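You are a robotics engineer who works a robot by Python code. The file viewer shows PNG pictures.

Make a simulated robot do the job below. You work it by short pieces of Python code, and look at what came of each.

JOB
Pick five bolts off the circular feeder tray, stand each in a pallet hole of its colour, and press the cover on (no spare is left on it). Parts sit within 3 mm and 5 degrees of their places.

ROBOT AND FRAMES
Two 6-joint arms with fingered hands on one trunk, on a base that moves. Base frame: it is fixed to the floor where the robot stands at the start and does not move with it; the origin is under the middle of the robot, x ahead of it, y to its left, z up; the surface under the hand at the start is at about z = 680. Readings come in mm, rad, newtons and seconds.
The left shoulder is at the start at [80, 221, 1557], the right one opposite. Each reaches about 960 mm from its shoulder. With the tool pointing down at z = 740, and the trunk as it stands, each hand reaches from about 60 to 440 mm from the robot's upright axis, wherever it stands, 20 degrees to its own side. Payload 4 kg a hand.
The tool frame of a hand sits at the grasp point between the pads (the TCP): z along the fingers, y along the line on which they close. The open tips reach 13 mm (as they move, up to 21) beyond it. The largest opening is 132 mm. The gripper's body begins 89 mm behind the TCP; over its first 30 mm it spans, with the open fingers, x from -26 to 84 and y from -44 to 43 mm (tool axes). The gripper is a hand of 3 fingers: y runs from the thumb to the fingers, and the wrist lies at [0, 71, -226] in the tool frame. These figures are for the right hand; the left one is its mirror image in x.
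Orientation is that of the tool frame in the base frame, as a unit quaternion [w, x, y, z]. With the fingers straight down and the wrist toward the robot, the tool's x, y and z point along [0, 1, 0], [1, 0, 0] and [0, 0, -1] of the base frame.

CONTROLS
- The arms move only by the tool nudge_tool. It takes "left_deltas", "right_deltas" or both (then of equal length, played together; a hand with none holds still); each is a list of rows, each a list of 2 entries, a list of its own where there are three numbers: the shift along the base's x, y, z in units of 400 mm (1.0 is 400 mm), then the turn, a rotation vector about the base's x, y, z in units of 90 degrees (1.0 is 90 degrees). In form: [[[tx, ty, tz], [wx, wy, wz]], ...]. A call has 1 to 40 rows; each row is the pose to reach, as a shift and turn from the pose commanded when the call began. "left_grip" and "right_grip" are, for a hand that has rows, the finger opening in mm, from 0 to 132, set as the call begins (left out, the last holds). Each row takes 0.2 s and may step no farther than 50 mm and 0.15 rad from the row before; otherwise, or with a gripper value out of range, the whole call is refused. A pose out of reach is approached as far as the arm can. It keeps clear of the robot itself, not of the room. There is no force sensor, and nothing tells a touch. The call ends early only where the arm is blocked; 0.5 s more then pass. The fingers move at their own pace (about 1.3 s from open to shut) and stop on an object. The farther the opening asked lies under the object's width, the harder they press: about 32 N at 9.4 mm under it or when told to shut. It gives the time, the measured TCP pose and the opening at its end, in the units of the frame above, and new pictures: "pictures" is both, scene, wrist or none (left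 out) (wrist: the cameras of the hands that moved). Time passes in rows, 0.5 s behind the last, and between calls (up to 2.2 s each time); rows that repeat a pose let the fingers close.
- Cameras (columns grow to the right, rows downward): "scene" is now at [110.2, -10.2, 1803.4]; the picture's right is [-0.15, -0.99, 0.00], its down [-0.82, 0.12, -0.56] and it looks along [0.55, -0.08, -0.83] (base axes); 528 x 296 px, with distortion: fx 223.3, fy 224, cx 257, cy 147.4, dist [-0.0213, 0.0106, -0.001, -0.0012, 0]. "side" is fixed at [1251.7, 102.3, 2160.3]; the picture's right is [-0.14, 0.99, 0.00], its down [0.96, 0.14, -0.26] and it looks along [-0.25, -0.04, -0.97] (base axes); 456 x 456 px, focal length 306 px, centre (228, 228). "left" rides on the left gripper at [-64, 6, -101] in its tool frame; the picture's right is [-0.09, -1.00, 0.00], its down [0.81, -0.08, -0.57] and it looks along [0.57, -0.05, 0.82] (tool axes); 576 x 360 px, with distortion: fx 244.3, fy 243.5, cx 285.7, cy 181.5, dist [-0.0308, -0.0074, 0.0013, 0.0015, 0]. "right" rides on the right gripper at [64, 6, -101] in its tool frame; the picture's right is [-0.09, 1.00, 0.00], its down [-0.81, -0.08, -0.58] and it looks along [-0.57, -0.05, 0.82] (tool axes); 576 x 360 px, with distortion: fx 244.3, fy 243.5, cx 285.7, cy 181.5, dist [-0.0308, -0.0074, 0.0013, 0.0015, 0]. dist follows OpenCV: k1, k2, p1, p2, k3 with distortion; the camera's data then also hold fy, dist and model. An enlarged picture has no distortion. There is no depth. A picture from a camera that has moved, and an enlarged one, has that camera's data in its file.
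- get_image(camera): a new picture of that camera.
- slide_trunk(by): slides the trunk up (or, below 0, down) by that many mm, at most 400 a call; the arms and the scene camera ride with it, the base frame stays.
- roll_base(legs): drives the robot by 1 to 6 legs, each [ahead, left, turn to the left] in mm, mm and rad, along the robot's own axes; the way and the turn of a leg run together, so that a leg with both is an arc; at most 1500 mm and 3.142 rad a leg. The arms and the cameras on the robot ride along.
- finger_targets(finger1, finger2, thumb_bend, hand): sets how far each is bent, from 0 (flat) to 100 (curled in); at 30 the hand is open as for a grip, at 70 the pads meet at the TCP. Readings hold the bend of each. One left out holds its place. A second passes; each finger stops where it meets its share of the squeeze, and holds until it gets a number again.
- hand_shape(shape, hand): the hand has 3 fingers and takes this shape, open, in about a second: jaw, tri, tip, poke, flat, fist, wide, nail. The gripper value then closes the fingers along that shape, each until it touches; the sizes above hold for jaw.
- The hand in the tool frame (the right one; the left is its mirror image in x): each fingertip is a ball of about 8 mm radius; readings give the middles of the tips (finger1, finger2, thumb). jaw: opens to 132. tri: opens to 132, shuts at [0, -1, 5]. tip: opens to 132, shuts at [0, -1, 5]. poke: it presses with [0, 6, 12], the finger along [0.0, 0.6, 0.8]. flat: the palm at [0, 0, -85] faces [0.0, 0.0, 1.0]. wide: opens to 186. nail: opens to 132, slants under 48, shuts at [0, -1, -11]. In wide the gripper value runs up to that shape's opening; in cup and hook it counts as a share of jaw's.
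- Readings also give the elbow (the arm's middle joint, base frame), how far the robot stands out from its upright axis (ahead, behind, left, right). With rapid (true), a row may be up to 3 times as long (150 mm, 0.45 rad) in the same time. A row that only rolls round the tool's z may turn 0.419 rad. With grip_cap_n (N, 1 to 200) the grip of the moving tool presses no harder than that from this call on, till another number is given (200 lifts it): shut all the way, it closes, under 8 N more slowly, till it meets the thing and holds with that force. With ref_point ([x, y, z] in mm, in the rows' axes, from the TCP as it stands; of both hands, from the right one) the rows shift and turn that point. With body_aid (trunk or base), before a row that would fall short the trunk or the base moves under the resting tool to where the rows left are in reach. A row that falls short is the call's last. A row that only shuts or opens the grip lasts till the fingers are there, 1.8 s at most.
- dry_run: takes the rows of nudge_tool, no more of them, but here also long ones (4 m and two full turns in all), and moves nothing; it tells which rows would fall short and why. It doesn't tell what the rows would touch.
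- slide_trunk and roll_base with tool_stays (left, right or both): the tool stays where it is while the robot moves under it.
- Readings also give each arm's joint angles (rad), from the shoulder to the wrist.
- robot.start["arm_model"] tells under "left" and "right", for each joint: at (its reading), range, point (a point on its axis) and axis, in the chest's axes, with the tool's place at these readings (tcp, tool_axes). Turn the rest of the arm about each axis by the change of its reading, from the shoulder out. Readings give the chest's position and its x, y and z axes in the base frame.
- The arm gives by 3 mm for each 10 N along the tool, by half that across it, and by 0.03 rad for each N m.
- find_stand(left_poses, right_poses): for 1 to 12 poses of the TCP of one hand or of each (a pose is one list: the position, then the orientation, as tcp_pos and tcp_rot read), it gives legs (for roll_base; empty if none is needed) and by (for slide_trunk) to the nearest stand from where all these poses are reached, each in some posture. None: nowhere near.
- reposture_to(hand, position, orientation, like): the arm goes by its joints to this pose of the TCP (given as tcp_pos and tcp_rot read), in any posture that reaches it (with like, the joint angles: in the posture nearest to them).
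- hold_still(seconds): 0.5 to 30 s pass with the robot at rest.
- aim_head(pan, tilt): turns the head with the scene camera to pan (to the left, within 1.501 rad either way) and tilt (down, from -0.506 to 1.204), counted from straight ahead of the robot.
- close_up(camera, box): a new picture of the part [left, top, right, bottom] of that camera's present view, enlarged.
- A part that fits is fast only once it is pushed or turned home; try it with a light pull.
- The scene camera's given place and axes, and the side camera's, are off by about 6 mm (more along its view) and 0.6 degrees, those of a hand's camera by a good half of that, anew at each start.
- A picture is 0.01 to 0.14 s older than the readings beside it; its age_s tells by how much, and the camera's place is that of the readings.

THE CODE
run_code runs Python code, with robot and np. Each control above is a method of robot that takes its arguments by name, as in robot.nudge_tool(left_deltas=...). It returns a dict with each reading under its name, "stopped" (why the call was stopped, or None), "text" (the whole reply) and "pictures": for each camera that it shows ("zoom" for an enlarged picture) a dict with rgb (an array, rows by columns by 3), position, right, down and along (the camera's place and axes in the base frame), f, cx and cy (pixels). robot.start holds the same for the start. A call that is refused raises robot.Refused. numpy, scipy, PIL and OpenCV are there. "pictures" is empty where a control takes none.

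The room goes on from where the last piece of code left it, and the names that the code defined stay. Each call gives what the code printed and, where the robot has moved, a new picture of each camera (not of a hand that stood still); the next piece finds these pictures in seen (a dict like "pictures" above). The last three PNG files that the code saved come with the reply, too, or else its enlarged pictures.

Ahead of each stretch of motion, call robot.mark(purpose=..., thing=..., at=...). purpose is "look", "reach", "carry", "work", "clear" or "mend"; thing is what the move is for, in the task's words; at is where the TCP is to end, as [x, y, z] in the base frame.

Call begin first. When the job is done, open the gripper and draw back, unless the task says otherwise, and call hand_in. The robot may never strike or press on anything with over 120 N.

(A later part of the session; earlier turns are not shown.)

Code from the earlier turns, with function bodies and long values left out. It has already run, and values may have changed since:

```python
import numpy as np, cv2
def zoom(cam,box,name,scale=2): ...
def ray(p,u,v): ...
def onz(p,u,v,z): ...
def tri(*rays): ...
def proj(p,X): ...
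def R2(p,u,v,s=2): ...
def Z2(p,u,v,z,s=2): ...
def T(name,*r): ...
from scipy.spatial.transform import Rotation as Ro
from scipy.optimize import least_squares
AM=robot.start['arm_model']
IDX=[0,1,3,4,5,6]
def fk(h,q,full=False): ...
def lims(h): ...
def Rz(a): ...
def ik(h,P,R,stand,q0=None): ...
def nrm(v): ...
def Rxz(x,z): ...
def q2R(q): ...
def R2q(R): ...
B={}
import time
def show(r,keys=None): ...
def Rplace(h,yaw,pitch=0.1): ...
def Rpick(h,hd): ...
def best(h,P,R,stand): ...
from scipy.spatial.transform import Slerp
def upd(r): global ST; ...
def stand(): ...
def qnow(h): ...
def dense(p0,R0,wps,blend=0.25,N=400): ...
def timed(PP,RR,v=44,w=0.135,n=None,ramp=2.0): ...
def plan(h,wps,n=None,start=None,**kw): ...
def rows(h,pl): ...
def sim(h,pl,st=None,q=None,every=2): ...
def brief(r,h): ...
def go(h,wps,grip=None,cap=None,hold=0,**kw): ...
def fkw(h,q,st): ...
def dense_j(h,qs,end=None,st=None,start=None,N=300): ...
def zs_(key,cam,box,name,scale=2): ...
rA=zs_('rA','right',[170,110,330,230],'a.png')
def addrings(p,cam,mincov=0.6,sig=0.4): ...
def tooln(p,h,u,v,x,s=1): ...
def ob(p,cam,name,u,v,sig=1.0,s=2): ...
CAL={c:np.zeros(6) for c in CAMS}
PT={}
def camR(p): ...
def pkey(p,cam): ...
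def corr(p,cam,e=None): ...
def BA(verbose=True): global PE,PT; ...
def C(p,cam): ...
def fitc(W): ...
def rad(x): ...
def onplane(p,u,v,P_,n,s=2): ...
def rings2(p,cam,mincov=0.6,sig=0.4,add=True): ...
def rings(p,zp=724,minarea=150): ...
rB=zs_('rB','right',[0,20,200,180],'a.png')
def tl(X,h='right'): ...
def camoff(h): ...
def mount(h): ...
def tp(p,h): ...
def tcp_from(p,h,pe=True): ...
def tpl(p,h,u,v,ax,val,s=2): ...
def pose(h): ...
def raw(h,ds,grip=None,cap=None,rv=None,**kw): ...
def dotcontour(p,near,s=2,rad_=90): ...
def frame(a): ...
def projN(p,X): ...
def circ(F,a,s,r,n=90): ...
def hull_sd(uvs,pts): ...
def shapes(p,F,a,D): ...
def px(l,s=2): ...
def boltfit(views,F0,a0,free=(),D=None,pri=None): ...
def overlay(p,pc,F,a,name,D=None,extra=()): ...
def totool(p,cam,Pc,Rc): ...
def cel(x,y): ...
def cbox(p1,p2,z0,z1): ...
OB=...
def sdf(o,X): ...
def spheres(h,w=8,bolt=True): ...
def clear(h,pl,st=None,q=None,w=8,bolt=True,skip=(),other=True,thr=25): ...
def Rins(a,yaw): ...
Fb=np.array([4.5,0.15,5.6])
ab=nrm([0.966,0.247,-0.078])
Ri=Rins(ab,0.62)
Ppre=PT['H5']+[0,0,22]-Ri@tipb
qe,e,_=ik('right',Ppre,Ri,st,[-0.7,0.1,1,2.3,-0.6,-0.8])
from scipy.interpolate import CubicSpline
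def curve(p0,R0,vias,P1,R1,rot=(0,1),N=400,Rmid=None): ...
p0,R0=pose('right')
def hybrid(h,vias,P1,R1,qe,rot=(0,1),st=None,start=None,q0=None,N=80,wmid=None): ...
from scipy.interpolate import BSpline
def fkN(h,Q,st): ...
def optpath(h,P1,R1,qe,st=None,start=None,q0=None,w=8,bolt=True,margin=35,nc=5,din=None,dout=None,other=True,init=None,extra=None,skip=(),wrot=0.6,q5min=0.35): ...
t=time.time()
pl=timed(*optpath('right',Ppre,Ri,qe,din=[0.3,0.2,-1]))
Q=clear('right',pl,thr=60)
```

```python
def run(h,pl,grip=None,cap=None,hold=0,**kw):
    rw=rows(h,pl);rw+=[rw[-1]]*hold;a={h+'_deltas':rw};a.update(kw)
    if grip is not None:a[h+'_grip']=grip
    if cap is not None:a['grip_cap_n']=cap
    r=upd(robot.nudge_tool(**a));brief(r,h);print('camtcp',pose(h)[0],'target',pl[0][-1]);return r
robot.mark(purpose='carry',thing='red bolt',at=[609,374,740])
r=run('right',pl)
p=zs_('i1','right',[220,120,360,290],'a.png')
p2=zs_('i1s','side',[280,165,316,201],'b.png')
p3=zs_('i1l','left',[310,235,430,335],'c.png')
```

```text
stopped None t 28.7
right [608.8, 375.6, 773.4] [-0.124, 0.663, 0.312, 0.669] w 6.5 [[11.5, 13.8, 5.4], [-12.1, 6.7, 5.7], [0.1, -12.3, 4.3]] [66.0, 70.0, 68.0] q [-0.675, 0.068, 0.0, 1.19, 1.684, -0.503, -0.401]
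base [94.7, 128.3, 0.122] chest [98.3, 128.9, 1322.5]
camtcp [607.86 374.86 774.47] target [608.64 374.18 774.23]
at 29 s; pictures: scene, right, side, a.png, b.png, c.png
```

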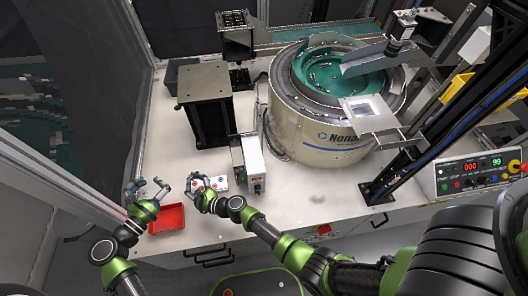

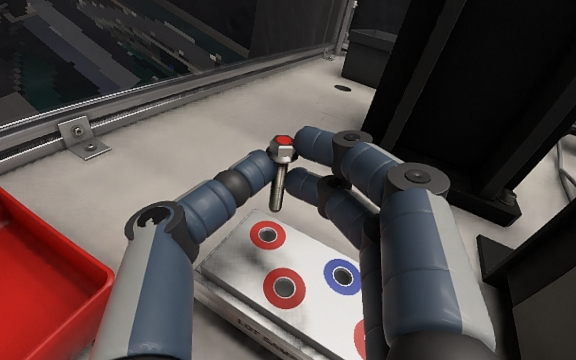

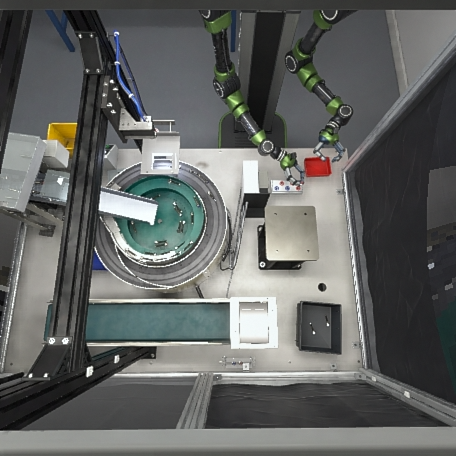

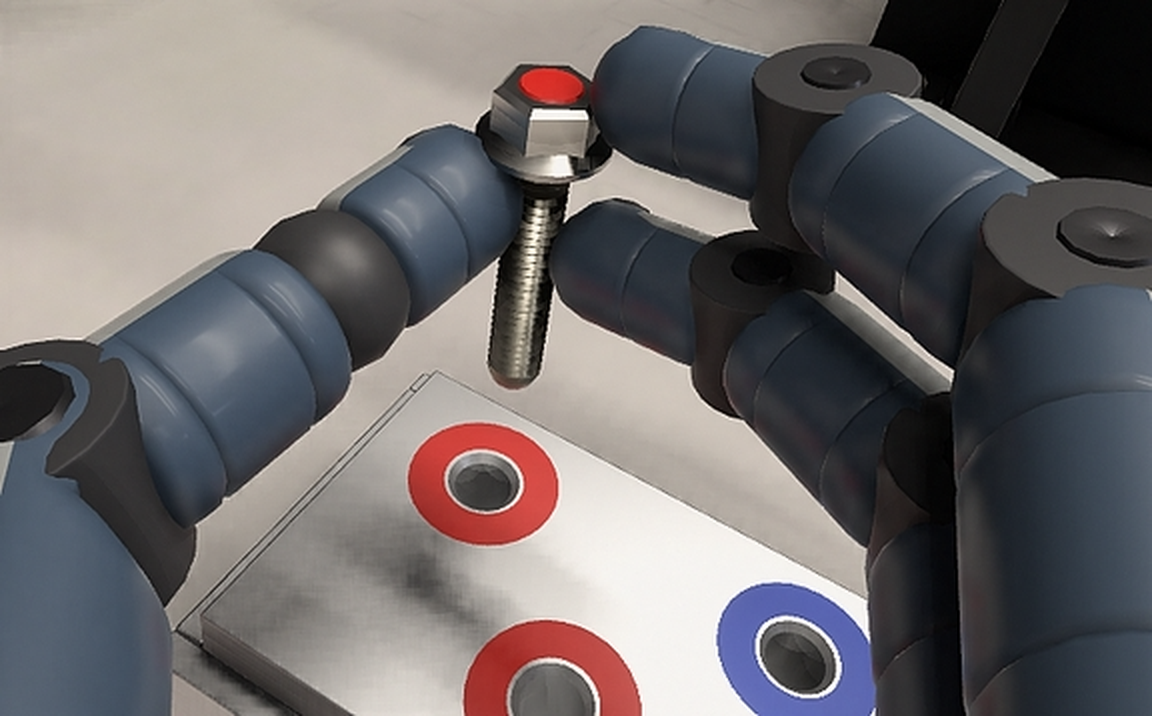

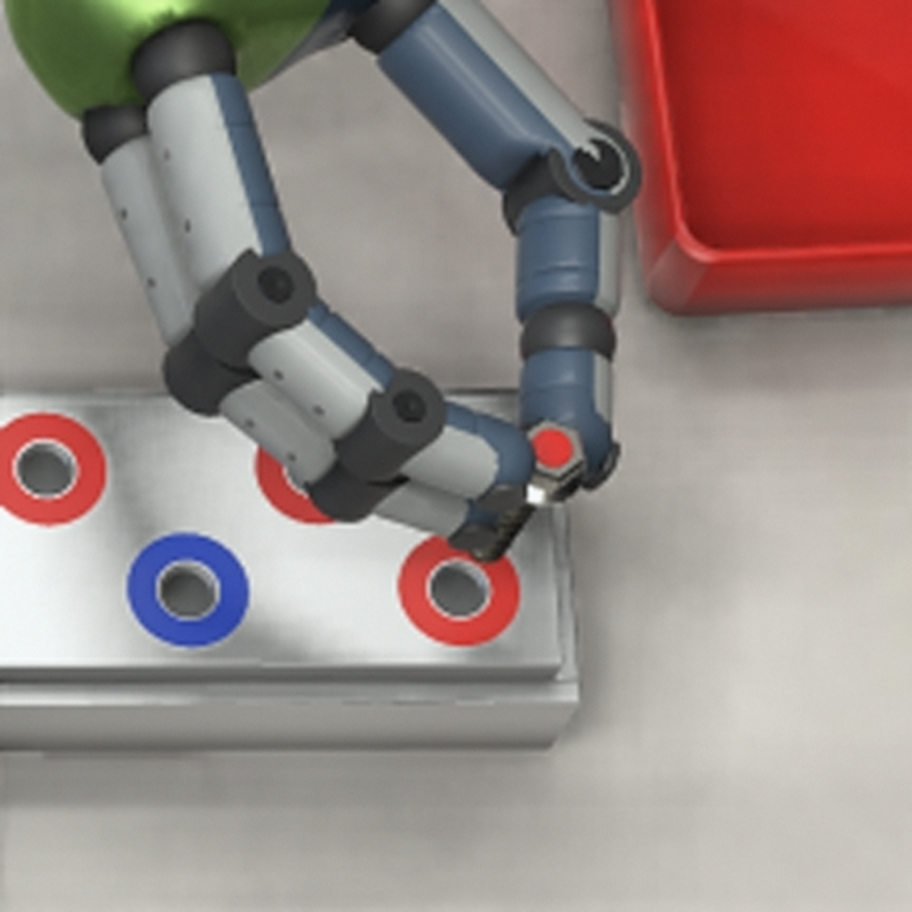

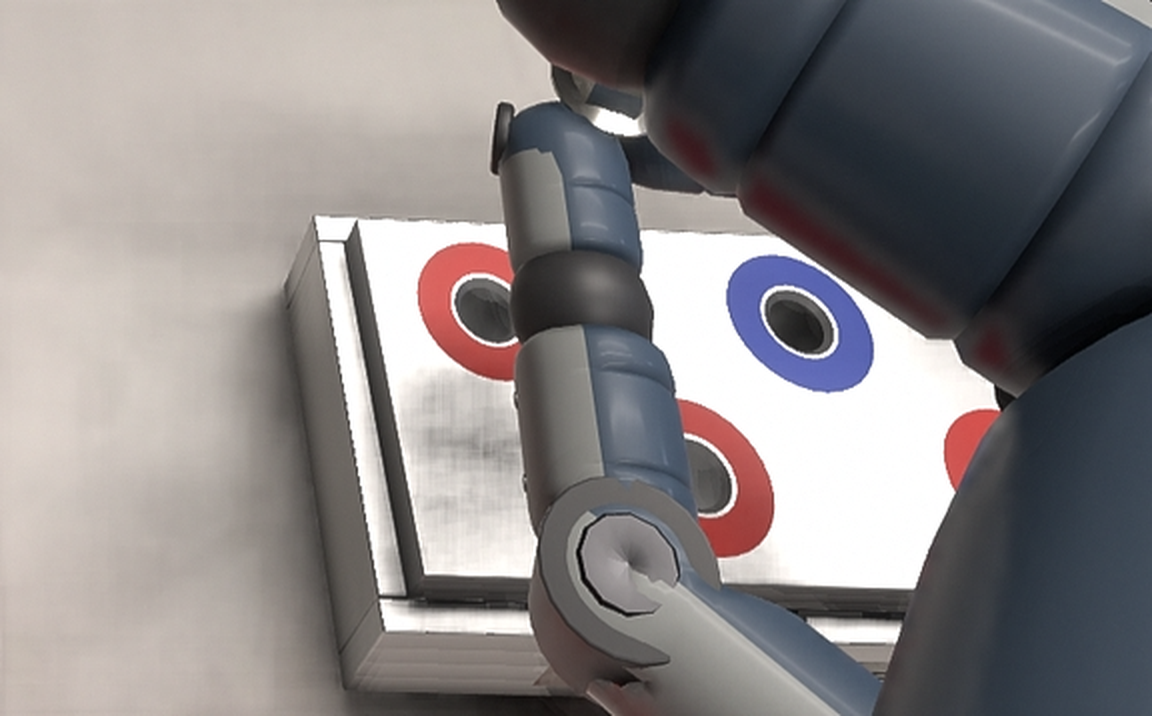

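```python
pr=zs_('i1r','right',[235,205,375,320],'a.png');rings2(pr,'right',0.7);rings2(p2,'side',0.7,add=True)
BA('H')
pc=corr(p,'right');p2c=corr(p2,'side');Pc,Rc=tcp_from(p,'right')
ft=dict(dot=dotcontour(p,(551,86))[::6],fl=px([(475,128),(611,152),(545,183)]),sh=px([(497,270),(488,362),(569,190),(547,320),(541,367),(514,389)]))
fs=dict(dot=dotcontour(p2,(551,448))[::10],sh=px([(508,545),(519,530),(490,561)]))
for vs in ([(pc,ft)],[(pc,ft),(p2c,fs)]):
    F,a,D,e=boltfit(vs,Pc+Rc@Fb,Rc@ab);print('tip-hole',F-40*a-PT['H5'],'axis',a*100,'tool',Rc.T@(F-Pc),Rc.T@a,e)
overlay(p,pc,F,a,'a.png');overlay(p2,p2c,F,a,'b.png')
```

```text
right H4 [588.86 348.08 716.18] d [-2.17  0.02] 12.01 1.0
right H5 [610.48 378.27 716.18] d [-2.43 -0.15] 12.02 1.0
right H3 [618.2  325.28 716.18] d [-2.34  0.24] 11.92 0.94
side H5 [613.33 378.9  716.18] d [0.43 0.48] 12.08 0.83
side H2 [598.73 295.02 716.18] d [0.07 0.34] 12.04 0.81
side H3 [620.83 325.33 716.18] d [0.28 0.3 ] 12.05 1.0
rms 0.38 bad []
side [ 1.64 -1.98  7.21  1.85  5.91  5.38] +- [2.4 3.1 2.6 2.1 1.8 1.8]
scene [ 3.35  2.07 10.69  1.11 -1.14 13.39] +- [2.4 2.5 1.8 2.5 2.4 1.5]
left [ 1.69 -2.71  3.3  -0.24 -2.66  0.11] +- [1.  0.8 1.2 2.  1.8 1.4]
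right [ 2.05  0.02 -1.6   1.41 -2.53 -5.56] +- [0.5 0.6 1.4 1.8 1.4 1.7]
H1 [628.2 272.4 715.4] [0.9 0.6 1.3]
H2 [598.7 295.4 715.4] [0.9 0.6 1.3]
H3 [620.6 325.7 715.4] [0.9 0.6 1.3]
H4 [591.1 348.7 715.4] [0.9 0.7 1.3]
H5 [613.  379.1 715.4] [0.9 0.7 1.3]
tip-hole [ 0.78 -0.93 25.1 ] axis [-2.93  3.34 99.9 ] tool [6.46 0.55 5.93] [ 0.98  0.21 -0.08] 0.2711815663987712
tip-hole [ 1.34 -0.62 24.2 ] axis [-1.35  4.49 99.89] tool [5.67 0.42 7.42] [ 0.98  0.21 -0.06] 0.33826754382353774
at 29 s; pictures: a.png, b.png
```

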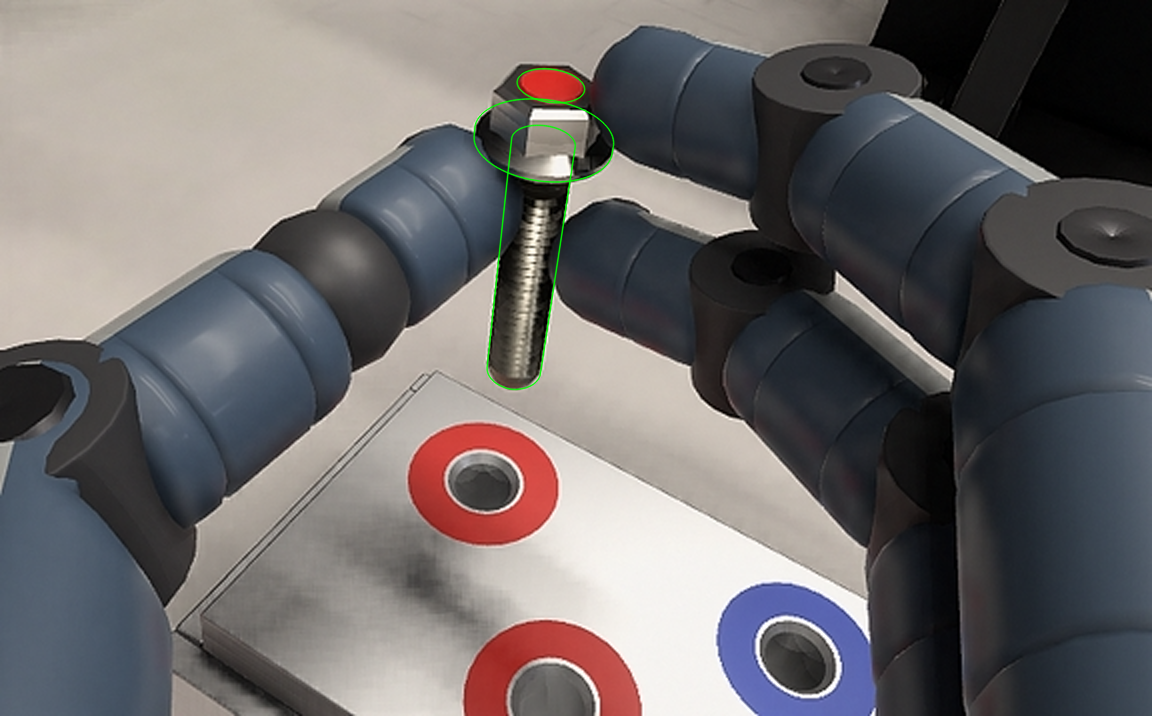

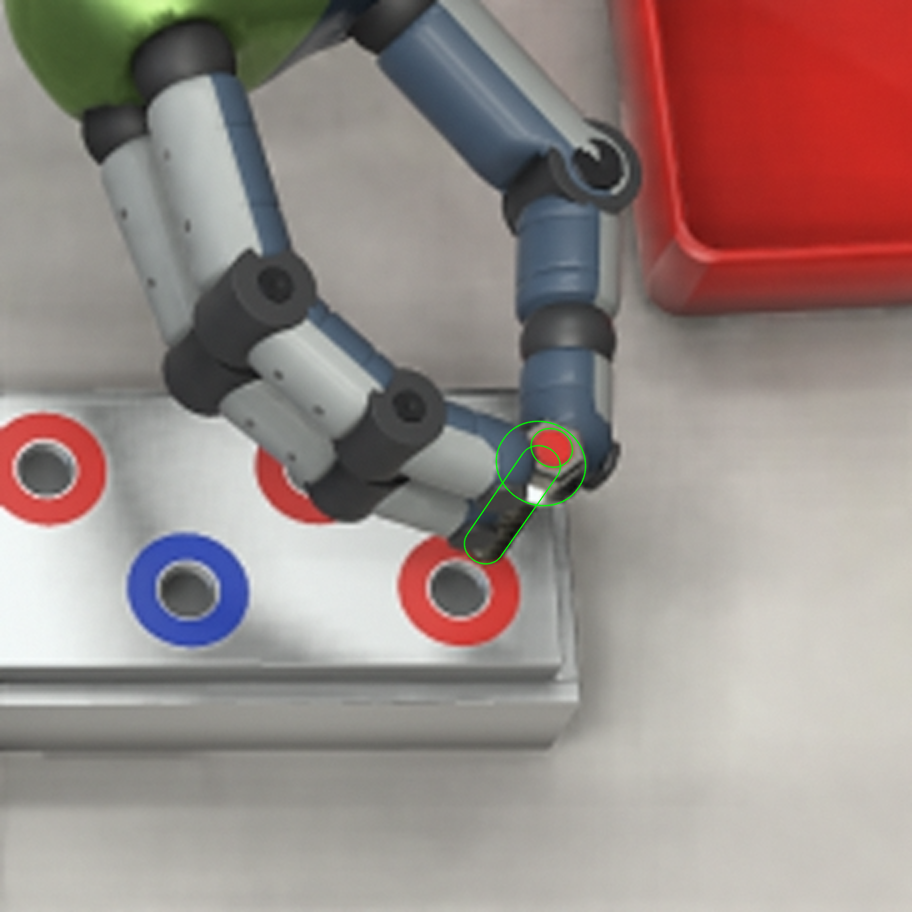

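```python
def align(h,F,a,hole,zs,grip=None):
    P_,R_=pose(h);tip=F-40*a;ax=np.cross(a,[0,0,1.]);rv=ax/np.linalg.norm(ax)*np.arcsin(np.linalg.norm(ax))
    ds=[];rs=[]
    for z,fr in zs:
        t=tip+(np.array(hole)-tip)*fr;t[2]=hole[2]+z
        ds.append(t+Ro.from_rotvec(rv*fr).apply(P_-tip)-P_);rs.append(rv*fr)
    return raw(h,ds,rv=rs,grip=grip)
r=align('right',F,nrm([-0.018,0.042,1]),PT['H5'],[(18,0.5),(10,1),(4,1),(2.5,1)])
p=zs_('i2','right',[235,125,345,250],'a.png')
p2=zs_('i2s','side',[280,165,316,201],'b.png')
```

```text
stopped None t 29.9
right [607.1, 371.8, 751.3] [-0.137, 0.667, 0.299, 0.668] w 6.5 [[11.5, 13.8, 5.4], [-12.1, 6.7, 5.7], [0.1, -12.3, 4.3]] [66.0, 70.0, 68.0] q [-0.67, 0.101, 0.0, 1.059, 1.895, -0.545, -0.607]
base [94.7, 128.3, 0.122] chest [98.3, 128.8, 1322.5]
camtcp [607.47 372.08 751.1 ]
at 30 s; pictures: scene, right, side, a.png, b.png
```

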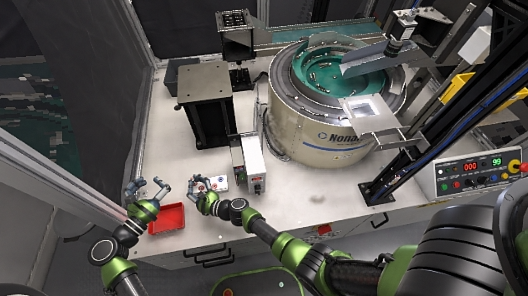

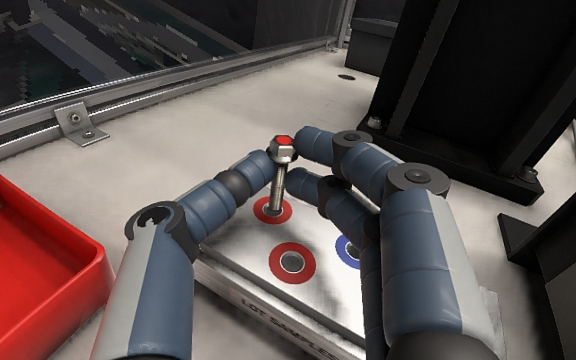

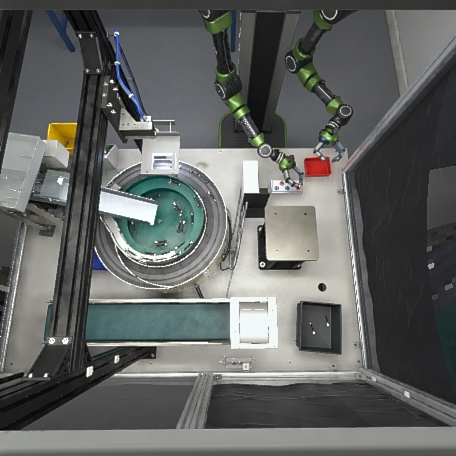

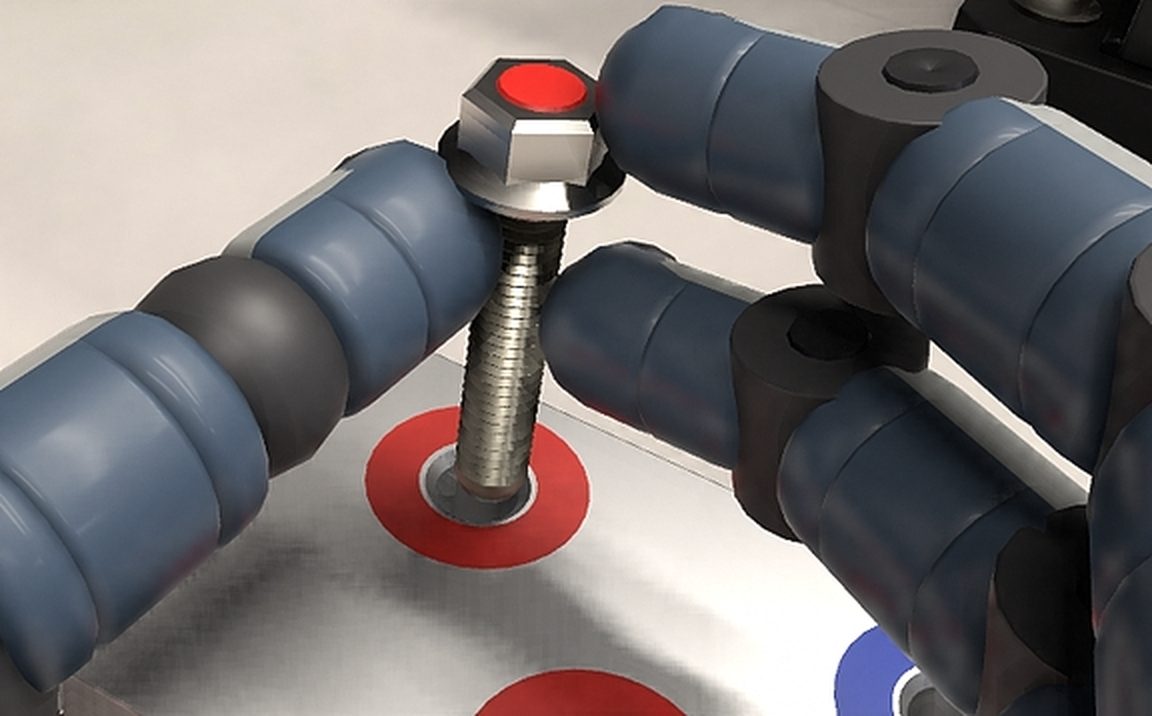

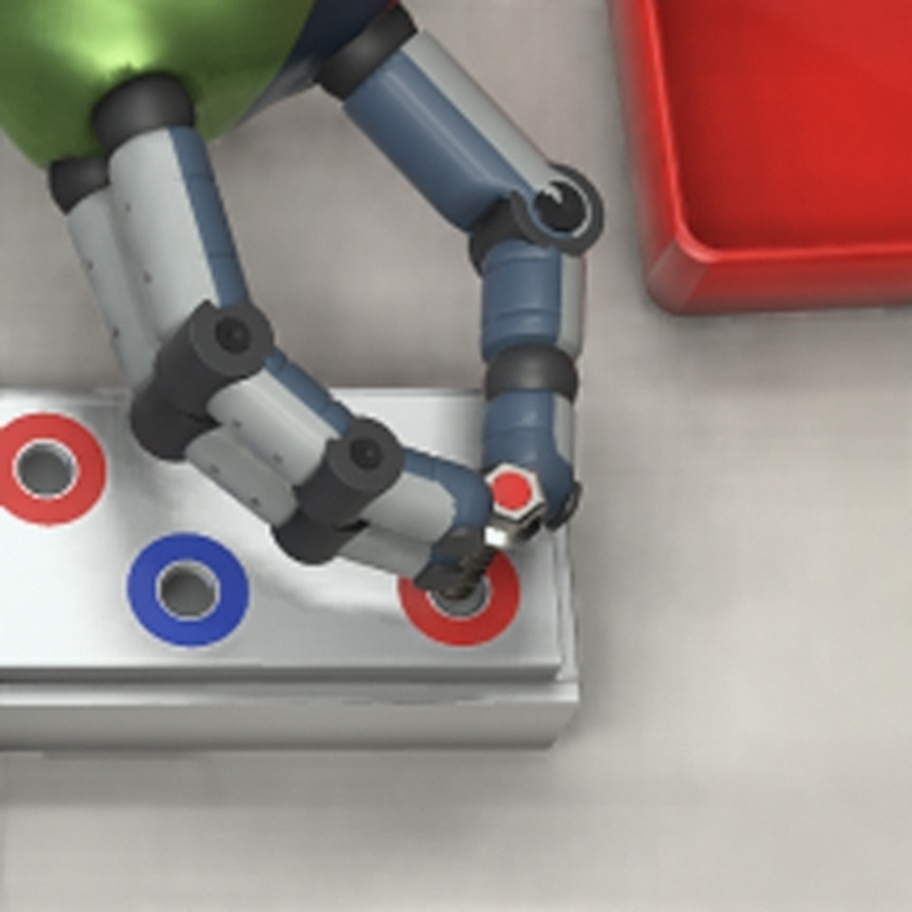

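```python
def locate(p,h,extra=()):
    # hand camera corrected so that the seen rings coincide with the pallet model
    pc=corr(p,h,CAL[h]);ds=[]
    for q in (p,)+tuple(extra):
        qc=corr(q,h,CAL[h])
        for col,c,rr,cov,uv in rings(qc,PT['H1'][2]):
            if cov<0.55:continue
            i=min(range(1,6),key=lambda i:np.linalg.norm(PT['H%d'%i]-c))
            if np.linalg.norm(PT['H%d'%i]-c)<8: ds.append(c-PT['H%d'%i]);print('ring',i,ds[-1][:2],round(rr,2),round(cov,2))
    d=np.mean(ds,0);pc['position']=pc['position']-d;return pc,d
pr=zs_('i2r','right',[235,180,375,300],'c.png')
pc,d=locate(p,'right',[pr]);p2c=corr(p2,'side');Pc,Rc=tcp_from(p,'right',False);Pc=Pc-d
ft=dict(dot=dotcontour(p,(541,87))[::6],fl=px([(438,145),(626,178),(535,222)]),sh=px([(470,335),(456,470),(566,230),(543,380),(529,476),(491,503)]))
fs=dict(dot=dotcontour(p2,(512,489))[::10],sh=px([(484,577),(458,599)]))
for vs in ([(pc,ft)],[(pc,ft),(p2c,fs)]):
    F,a,D,e=boltfit(vs,Pc+Rc@Fb,Rc@ab);print('tip-hole',F-40*a-PT['H5'],'axis',a*100,'tool',Rc.T@(F-Pc),Rc.T@a,e)
```

```text
ring 5 [-0.07 -1.  ] 12.06 0.92
ring 4 [ 0.09 -0.92] 12.05 1.0
ring 5 [-0.11 -1.04] 12.05 0.92
tip-hole [-0.43 -1.94  1.79] axis [-1.36  0.23 99.99] tool [6.52 0.65 5.64] [ 0.98  0.2  -0.08] 0.20535269679044704
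tip-hole [ 0.18 -1.54  1.02] axis [-0.32  0.97 99.99] tool [5.85 0.54 6.93] [ 0.98  0.2  -0.07] 0.3750719149150013
at 30 s; pictures: c.png
```

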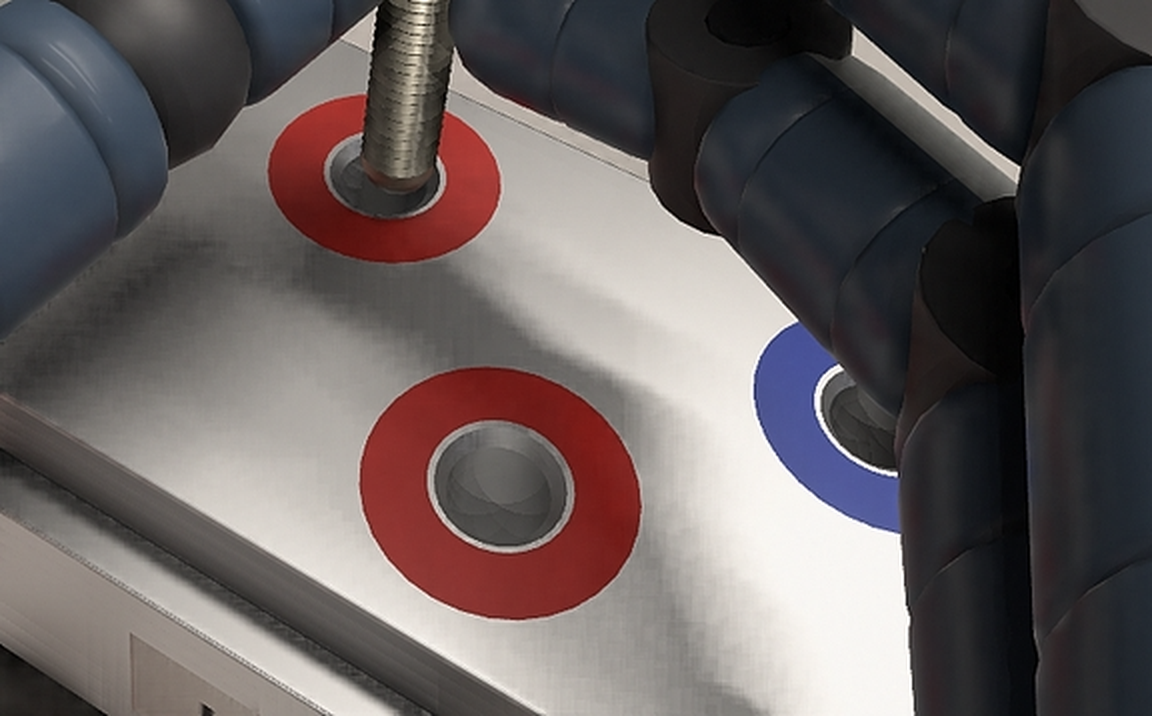

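```python
r=raw('right',[[0,1.6,0],[0,1.6,-1.5],[0,1.6,-5],[0,1.6,-9.5],[0,1.6,-13]])
p=zs_('i3','right',[235,125,345,250],'a.png')
p2=zs_('i3s','side',[280,165,316,201],'b.png')
```

```text
stopped None t 31.5
right [606.6, 376.0, 738.7] [-0.14, 0.667, 0.295, 0.67] w 6.3 [[11.5, 13.8, 5.4], [-12.2, 7.3, 5.2], [0.1, -12.3, 4.3]] [66.0, 70.0, 68.0] q [-0.677, 0.131, 0.0, 0.977, 1.991, -0.564, -0.712]
base [94.7, 128.3, 0.122] chest [98.3, 128.8, 1322.5]
camtcp [606.59 375.19 738.36]
at 32 s; pictures: scene, right, side, a.png, b.png
```

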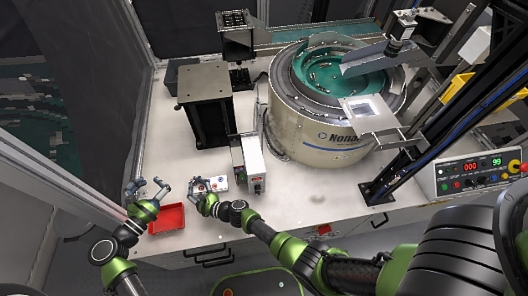

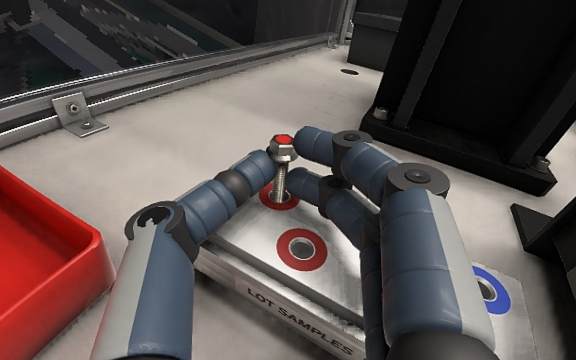

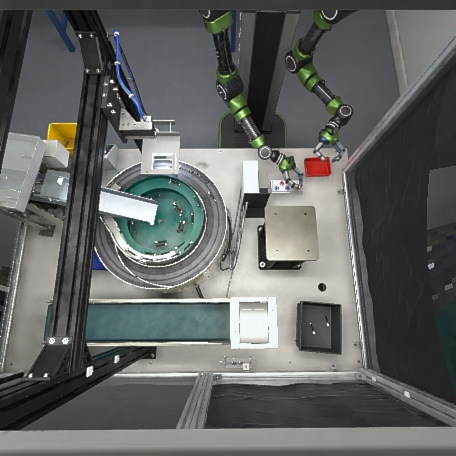

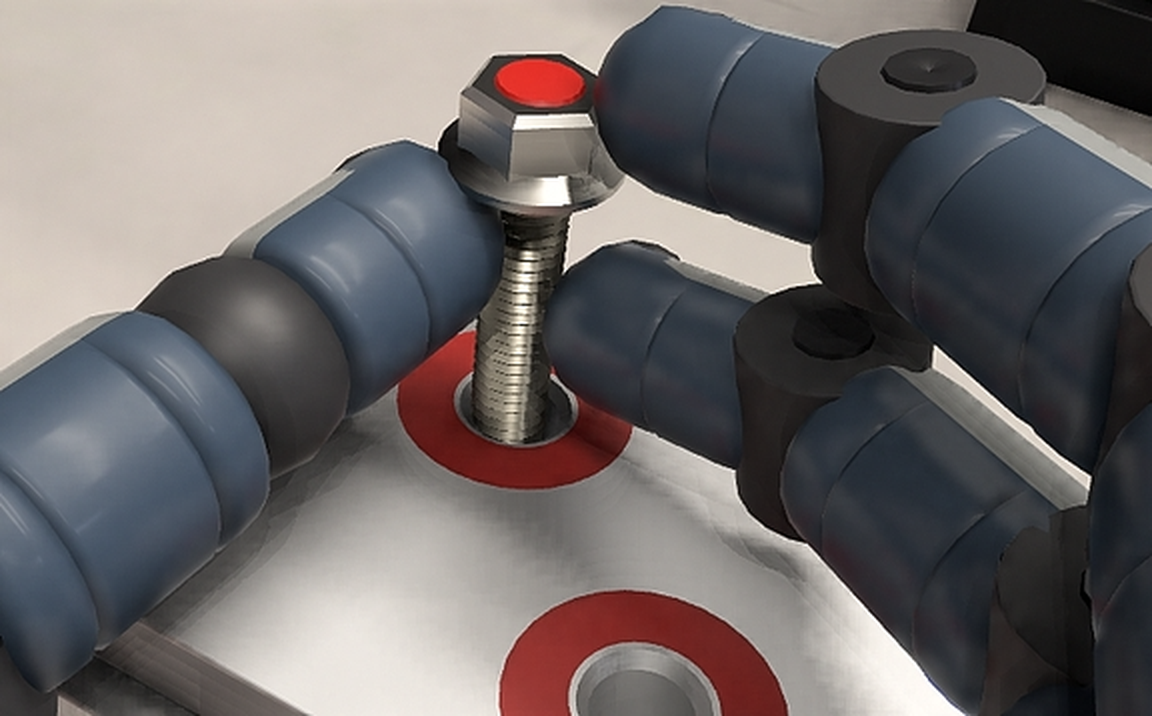

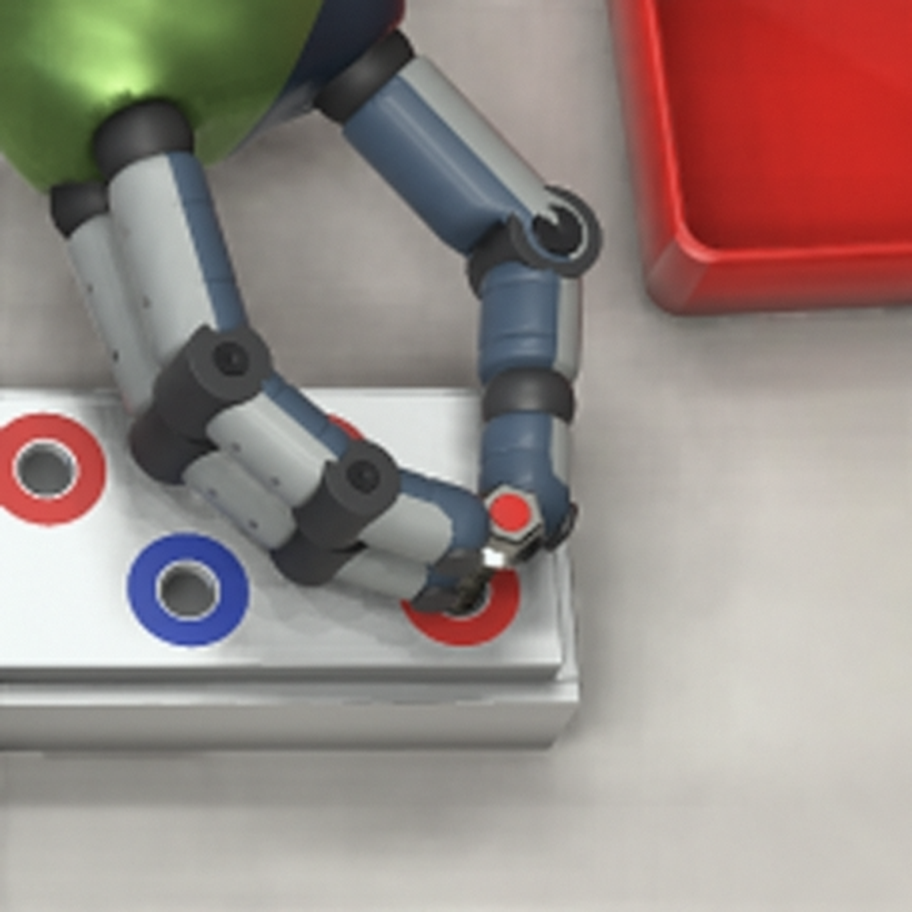

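```python
robot.mark(purpose='clear',thing='red bolt',at=[600,370,790])
r=raw('right',[[0,0,0],[0,0,0],[0,0,0]],grip=25)
p=zs_('i4','right',[235,125,345,250],'a.png')
p2=zs_('i4s','side',[280,165,316,201],'b.png')
```

```text
stopped None t 33.1
right [606.7, 376.1, 738.8] [-0.14, 0.667, 0.295, 0.67] w 24.2 [[12.5, 21.3, 5.4], [-12.2, 20.5, 5.1], [0.8, -21.4, 3.7]] [62.0, 62.0, 63.0] q [-0.677, 0.131, 0.0, 0.977, 1.991, -0.564, -0.71]
base [94.7, 128.3, 0.122] chest [98.3, 128.9, 1322.5]
camtcp [606.7  375.28 738.37]
at 33 s; pictures: scene, right, side, a.png, b.png
```

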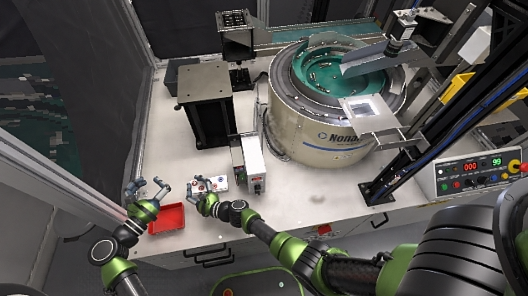

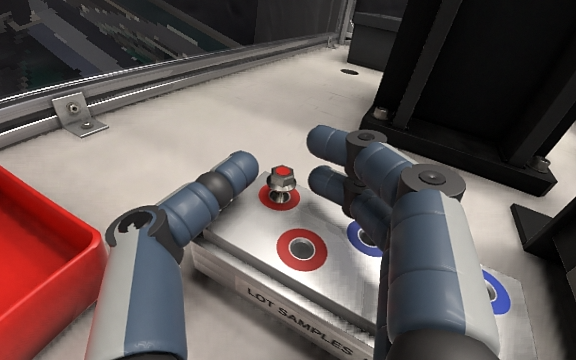

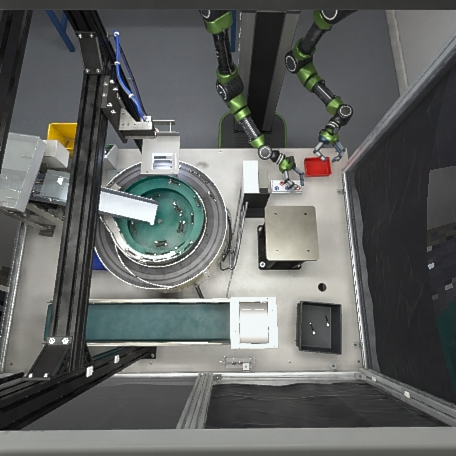

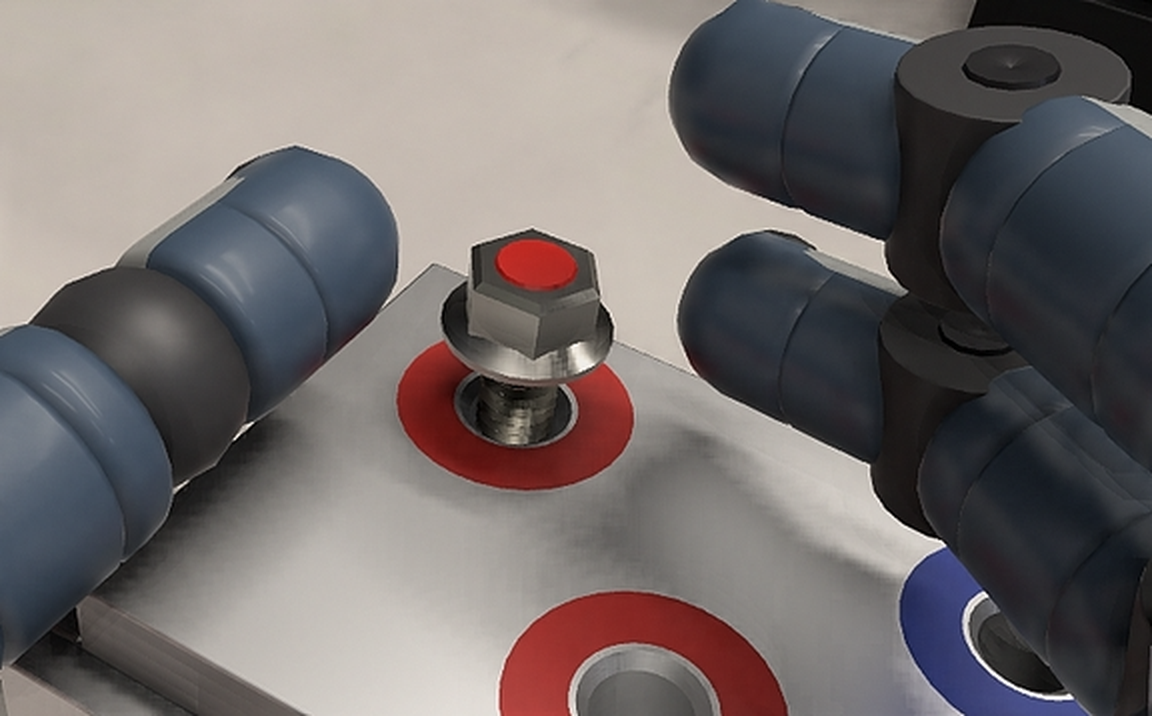

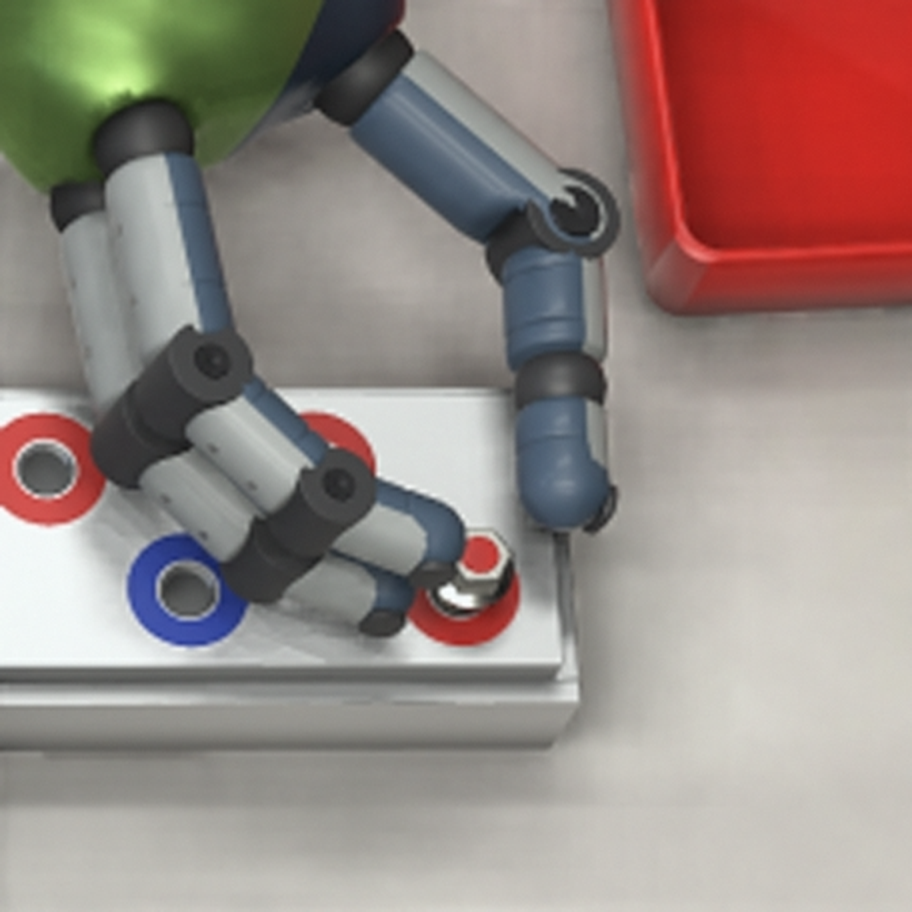

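```python
pc,d=locate(p,'right',[zs_('t','right',[235,180,375,300],'c.png')])
dc=dotcontour(p,(537,263));ds_=dotcontour(p2,(481,553))
x,e=tri(ray(pc,*dc.mean(0)),ray(corr(p2,'side'),*ds_.mean(0)));print('dot5 - hole',x-PT['H5'],e)
OB['h5']=('c',PT['H5'][:2],9,PT['H5'][2]+19)
sd3=zs_('sd3','side',[175,155,215,195],'a.png')
def viewfit(name,views,F0,a0):
    F,a,D,e=boltfit(views,F0,a0);print(name,F,a,e);return F,a
rBc=corr(rB,'right');rAc=corr(rA,'right')
ftB=dict(fl=px([(188,60),(221,100),(185,153)]),sh=px([(260,116),(245,155),(400,180),(385,212)]))
ftA=dict(fl=px([(630,326),(620,415)]),sh=px([(700,367),(695,405),(815,395),(810,430),(829,415)]))
Fq,aq=viewfit('B1',[(rBc,ftB),(rAc,ftA)],B['B1'][0],nrm(B['B1'][0]-B['B1'][1]))
overlay(sd3,corr(sd3,'side'),Fq,aq,'a.png')
AB=nrm([0.978,0.205,-0.075]);FB=np.array([6.5,0.5,7.0])
def pickpose(h,F,a,z,dy=0):
    s=1 if h=='right' else -1
    R=Rpick(h,a)@Rz(-s*0.206);P_=F-R@np.array([FB[0]*s,FB[1]+dy,0]);P_[2]=z;return P_,R
Ph,Rh=pickpose('right',Fq,aq,1018)
qe,e,_=ik('right',Ph,Rh,stand(),[0.17,0.4,1.97,-0.19,-1.7,-2.8]);print(Ph,qe,e)
def cat(*ds): return np.concatenate([d[0] for d in ds]),Ro.concatenate([d[1] for d in ds])
def line(p0,R0,p1,R1=None,N=40):
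    u=np.linspace(0,1,N);return p0+(np.array(p1)-p0)*u[:,None],Slerp([0,1],Ro.from_matrix(np.array([R0,R0 if R1 is None else R1])))(u)
p0,R0=pose('right');pu=p0+[0,0,24]
dn=cat(line(p0,R0,pu),optpath('right',Ph,Rh,qe,start=(pu,R0),w=25,bolt=False,dout=[-0.2,-0.1,1],din=[0,0,-1]))
pl=timed(*dn);print(pl[0][::2].round(0));Q=clear('right',pl,w=25,bolt=False,thr=45);print(robot.dry_run(right_deltas=rows('right',pl))['text'])
```

```text
ring 4 [ 0.22 -0.15] 11.97 0.56
ring 5 [-0.   -0.37] 12.03 0.78
ring 4 [ 0.15 -0.22] 12.0 1.0
ring 5 [-0.06 -0.41] 12.02 0.78
dot5 - hole [ 0.1   0.17 17.5 ] [0.18, 0.18]
B1 [ 718.13 -118.95  987.68] [-0.36 -0.92  0.18] 0.709357589697307
[ 719.73 -112.63 1018.  ] [ 0.17  0.46  1.98 -0.09 -1.75 -3.  ] 12.79158710941876
end unreachable 12.791587109418732
[[ 607.  375.  749.]
 [ 596.  370.  797.]
 [ 579.  360.  848.]
 [ 568.  348.  893.]
 [ 570.  331.  927.]
 [ 581.  307.  952.]
 [ 596.  275.  968.]
 [ 610.  233.  980.]
 [ 625.  183.  990.]
 [ 642.  131.  999.]
 [ 660.   78. 1010.]
 [ 678.   26. 1021.]
 [ 694.  -25. 1032.]
 [ 707.  -72. 1039.]
 [ 717. -106. 1032.]
 [ 720. -113. 1018.]]
rows 31 ikerr 12.8 maxdq [0.06 0.05 0.12 0.15 0.11 0.14] qend [ 0.17  0.46  1.98 -0.09 -1.75 -3.  ]
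{'table': (26.5, 0, 18), 'white': (30.9, 9, 18), 'grey': (34.0, 12, 13), 'bin': (17.3, 0, 13), 'pallet': (15.5, 0, 12), 'feeder': (23.0, 30, 0), 'bowl': (20.3, 30, 11), 'frame': (27.2, 30, 12), 'icam': (42.1, 28, 22), 'h5': (6.8, 0, 5)}
right hand would fall short: row 27, 31 (row 27: joint 5 at its end (1 is at the shoulder); short by 23.0 mm and 5.917 rad; the last pose is in reach with the trunk moved by 200.0 mm; with body_aid the robot looks for a place from which the rows are in reach)
right fingertips at the last pose, as now bent (base frame): [[699.0, -121.0, 1014.0], [704.0, -97.0, 1014.0], [742.0, -116.0, 1015.0]]
at 33 s; pictures: scene, side, c.png, a.png
```

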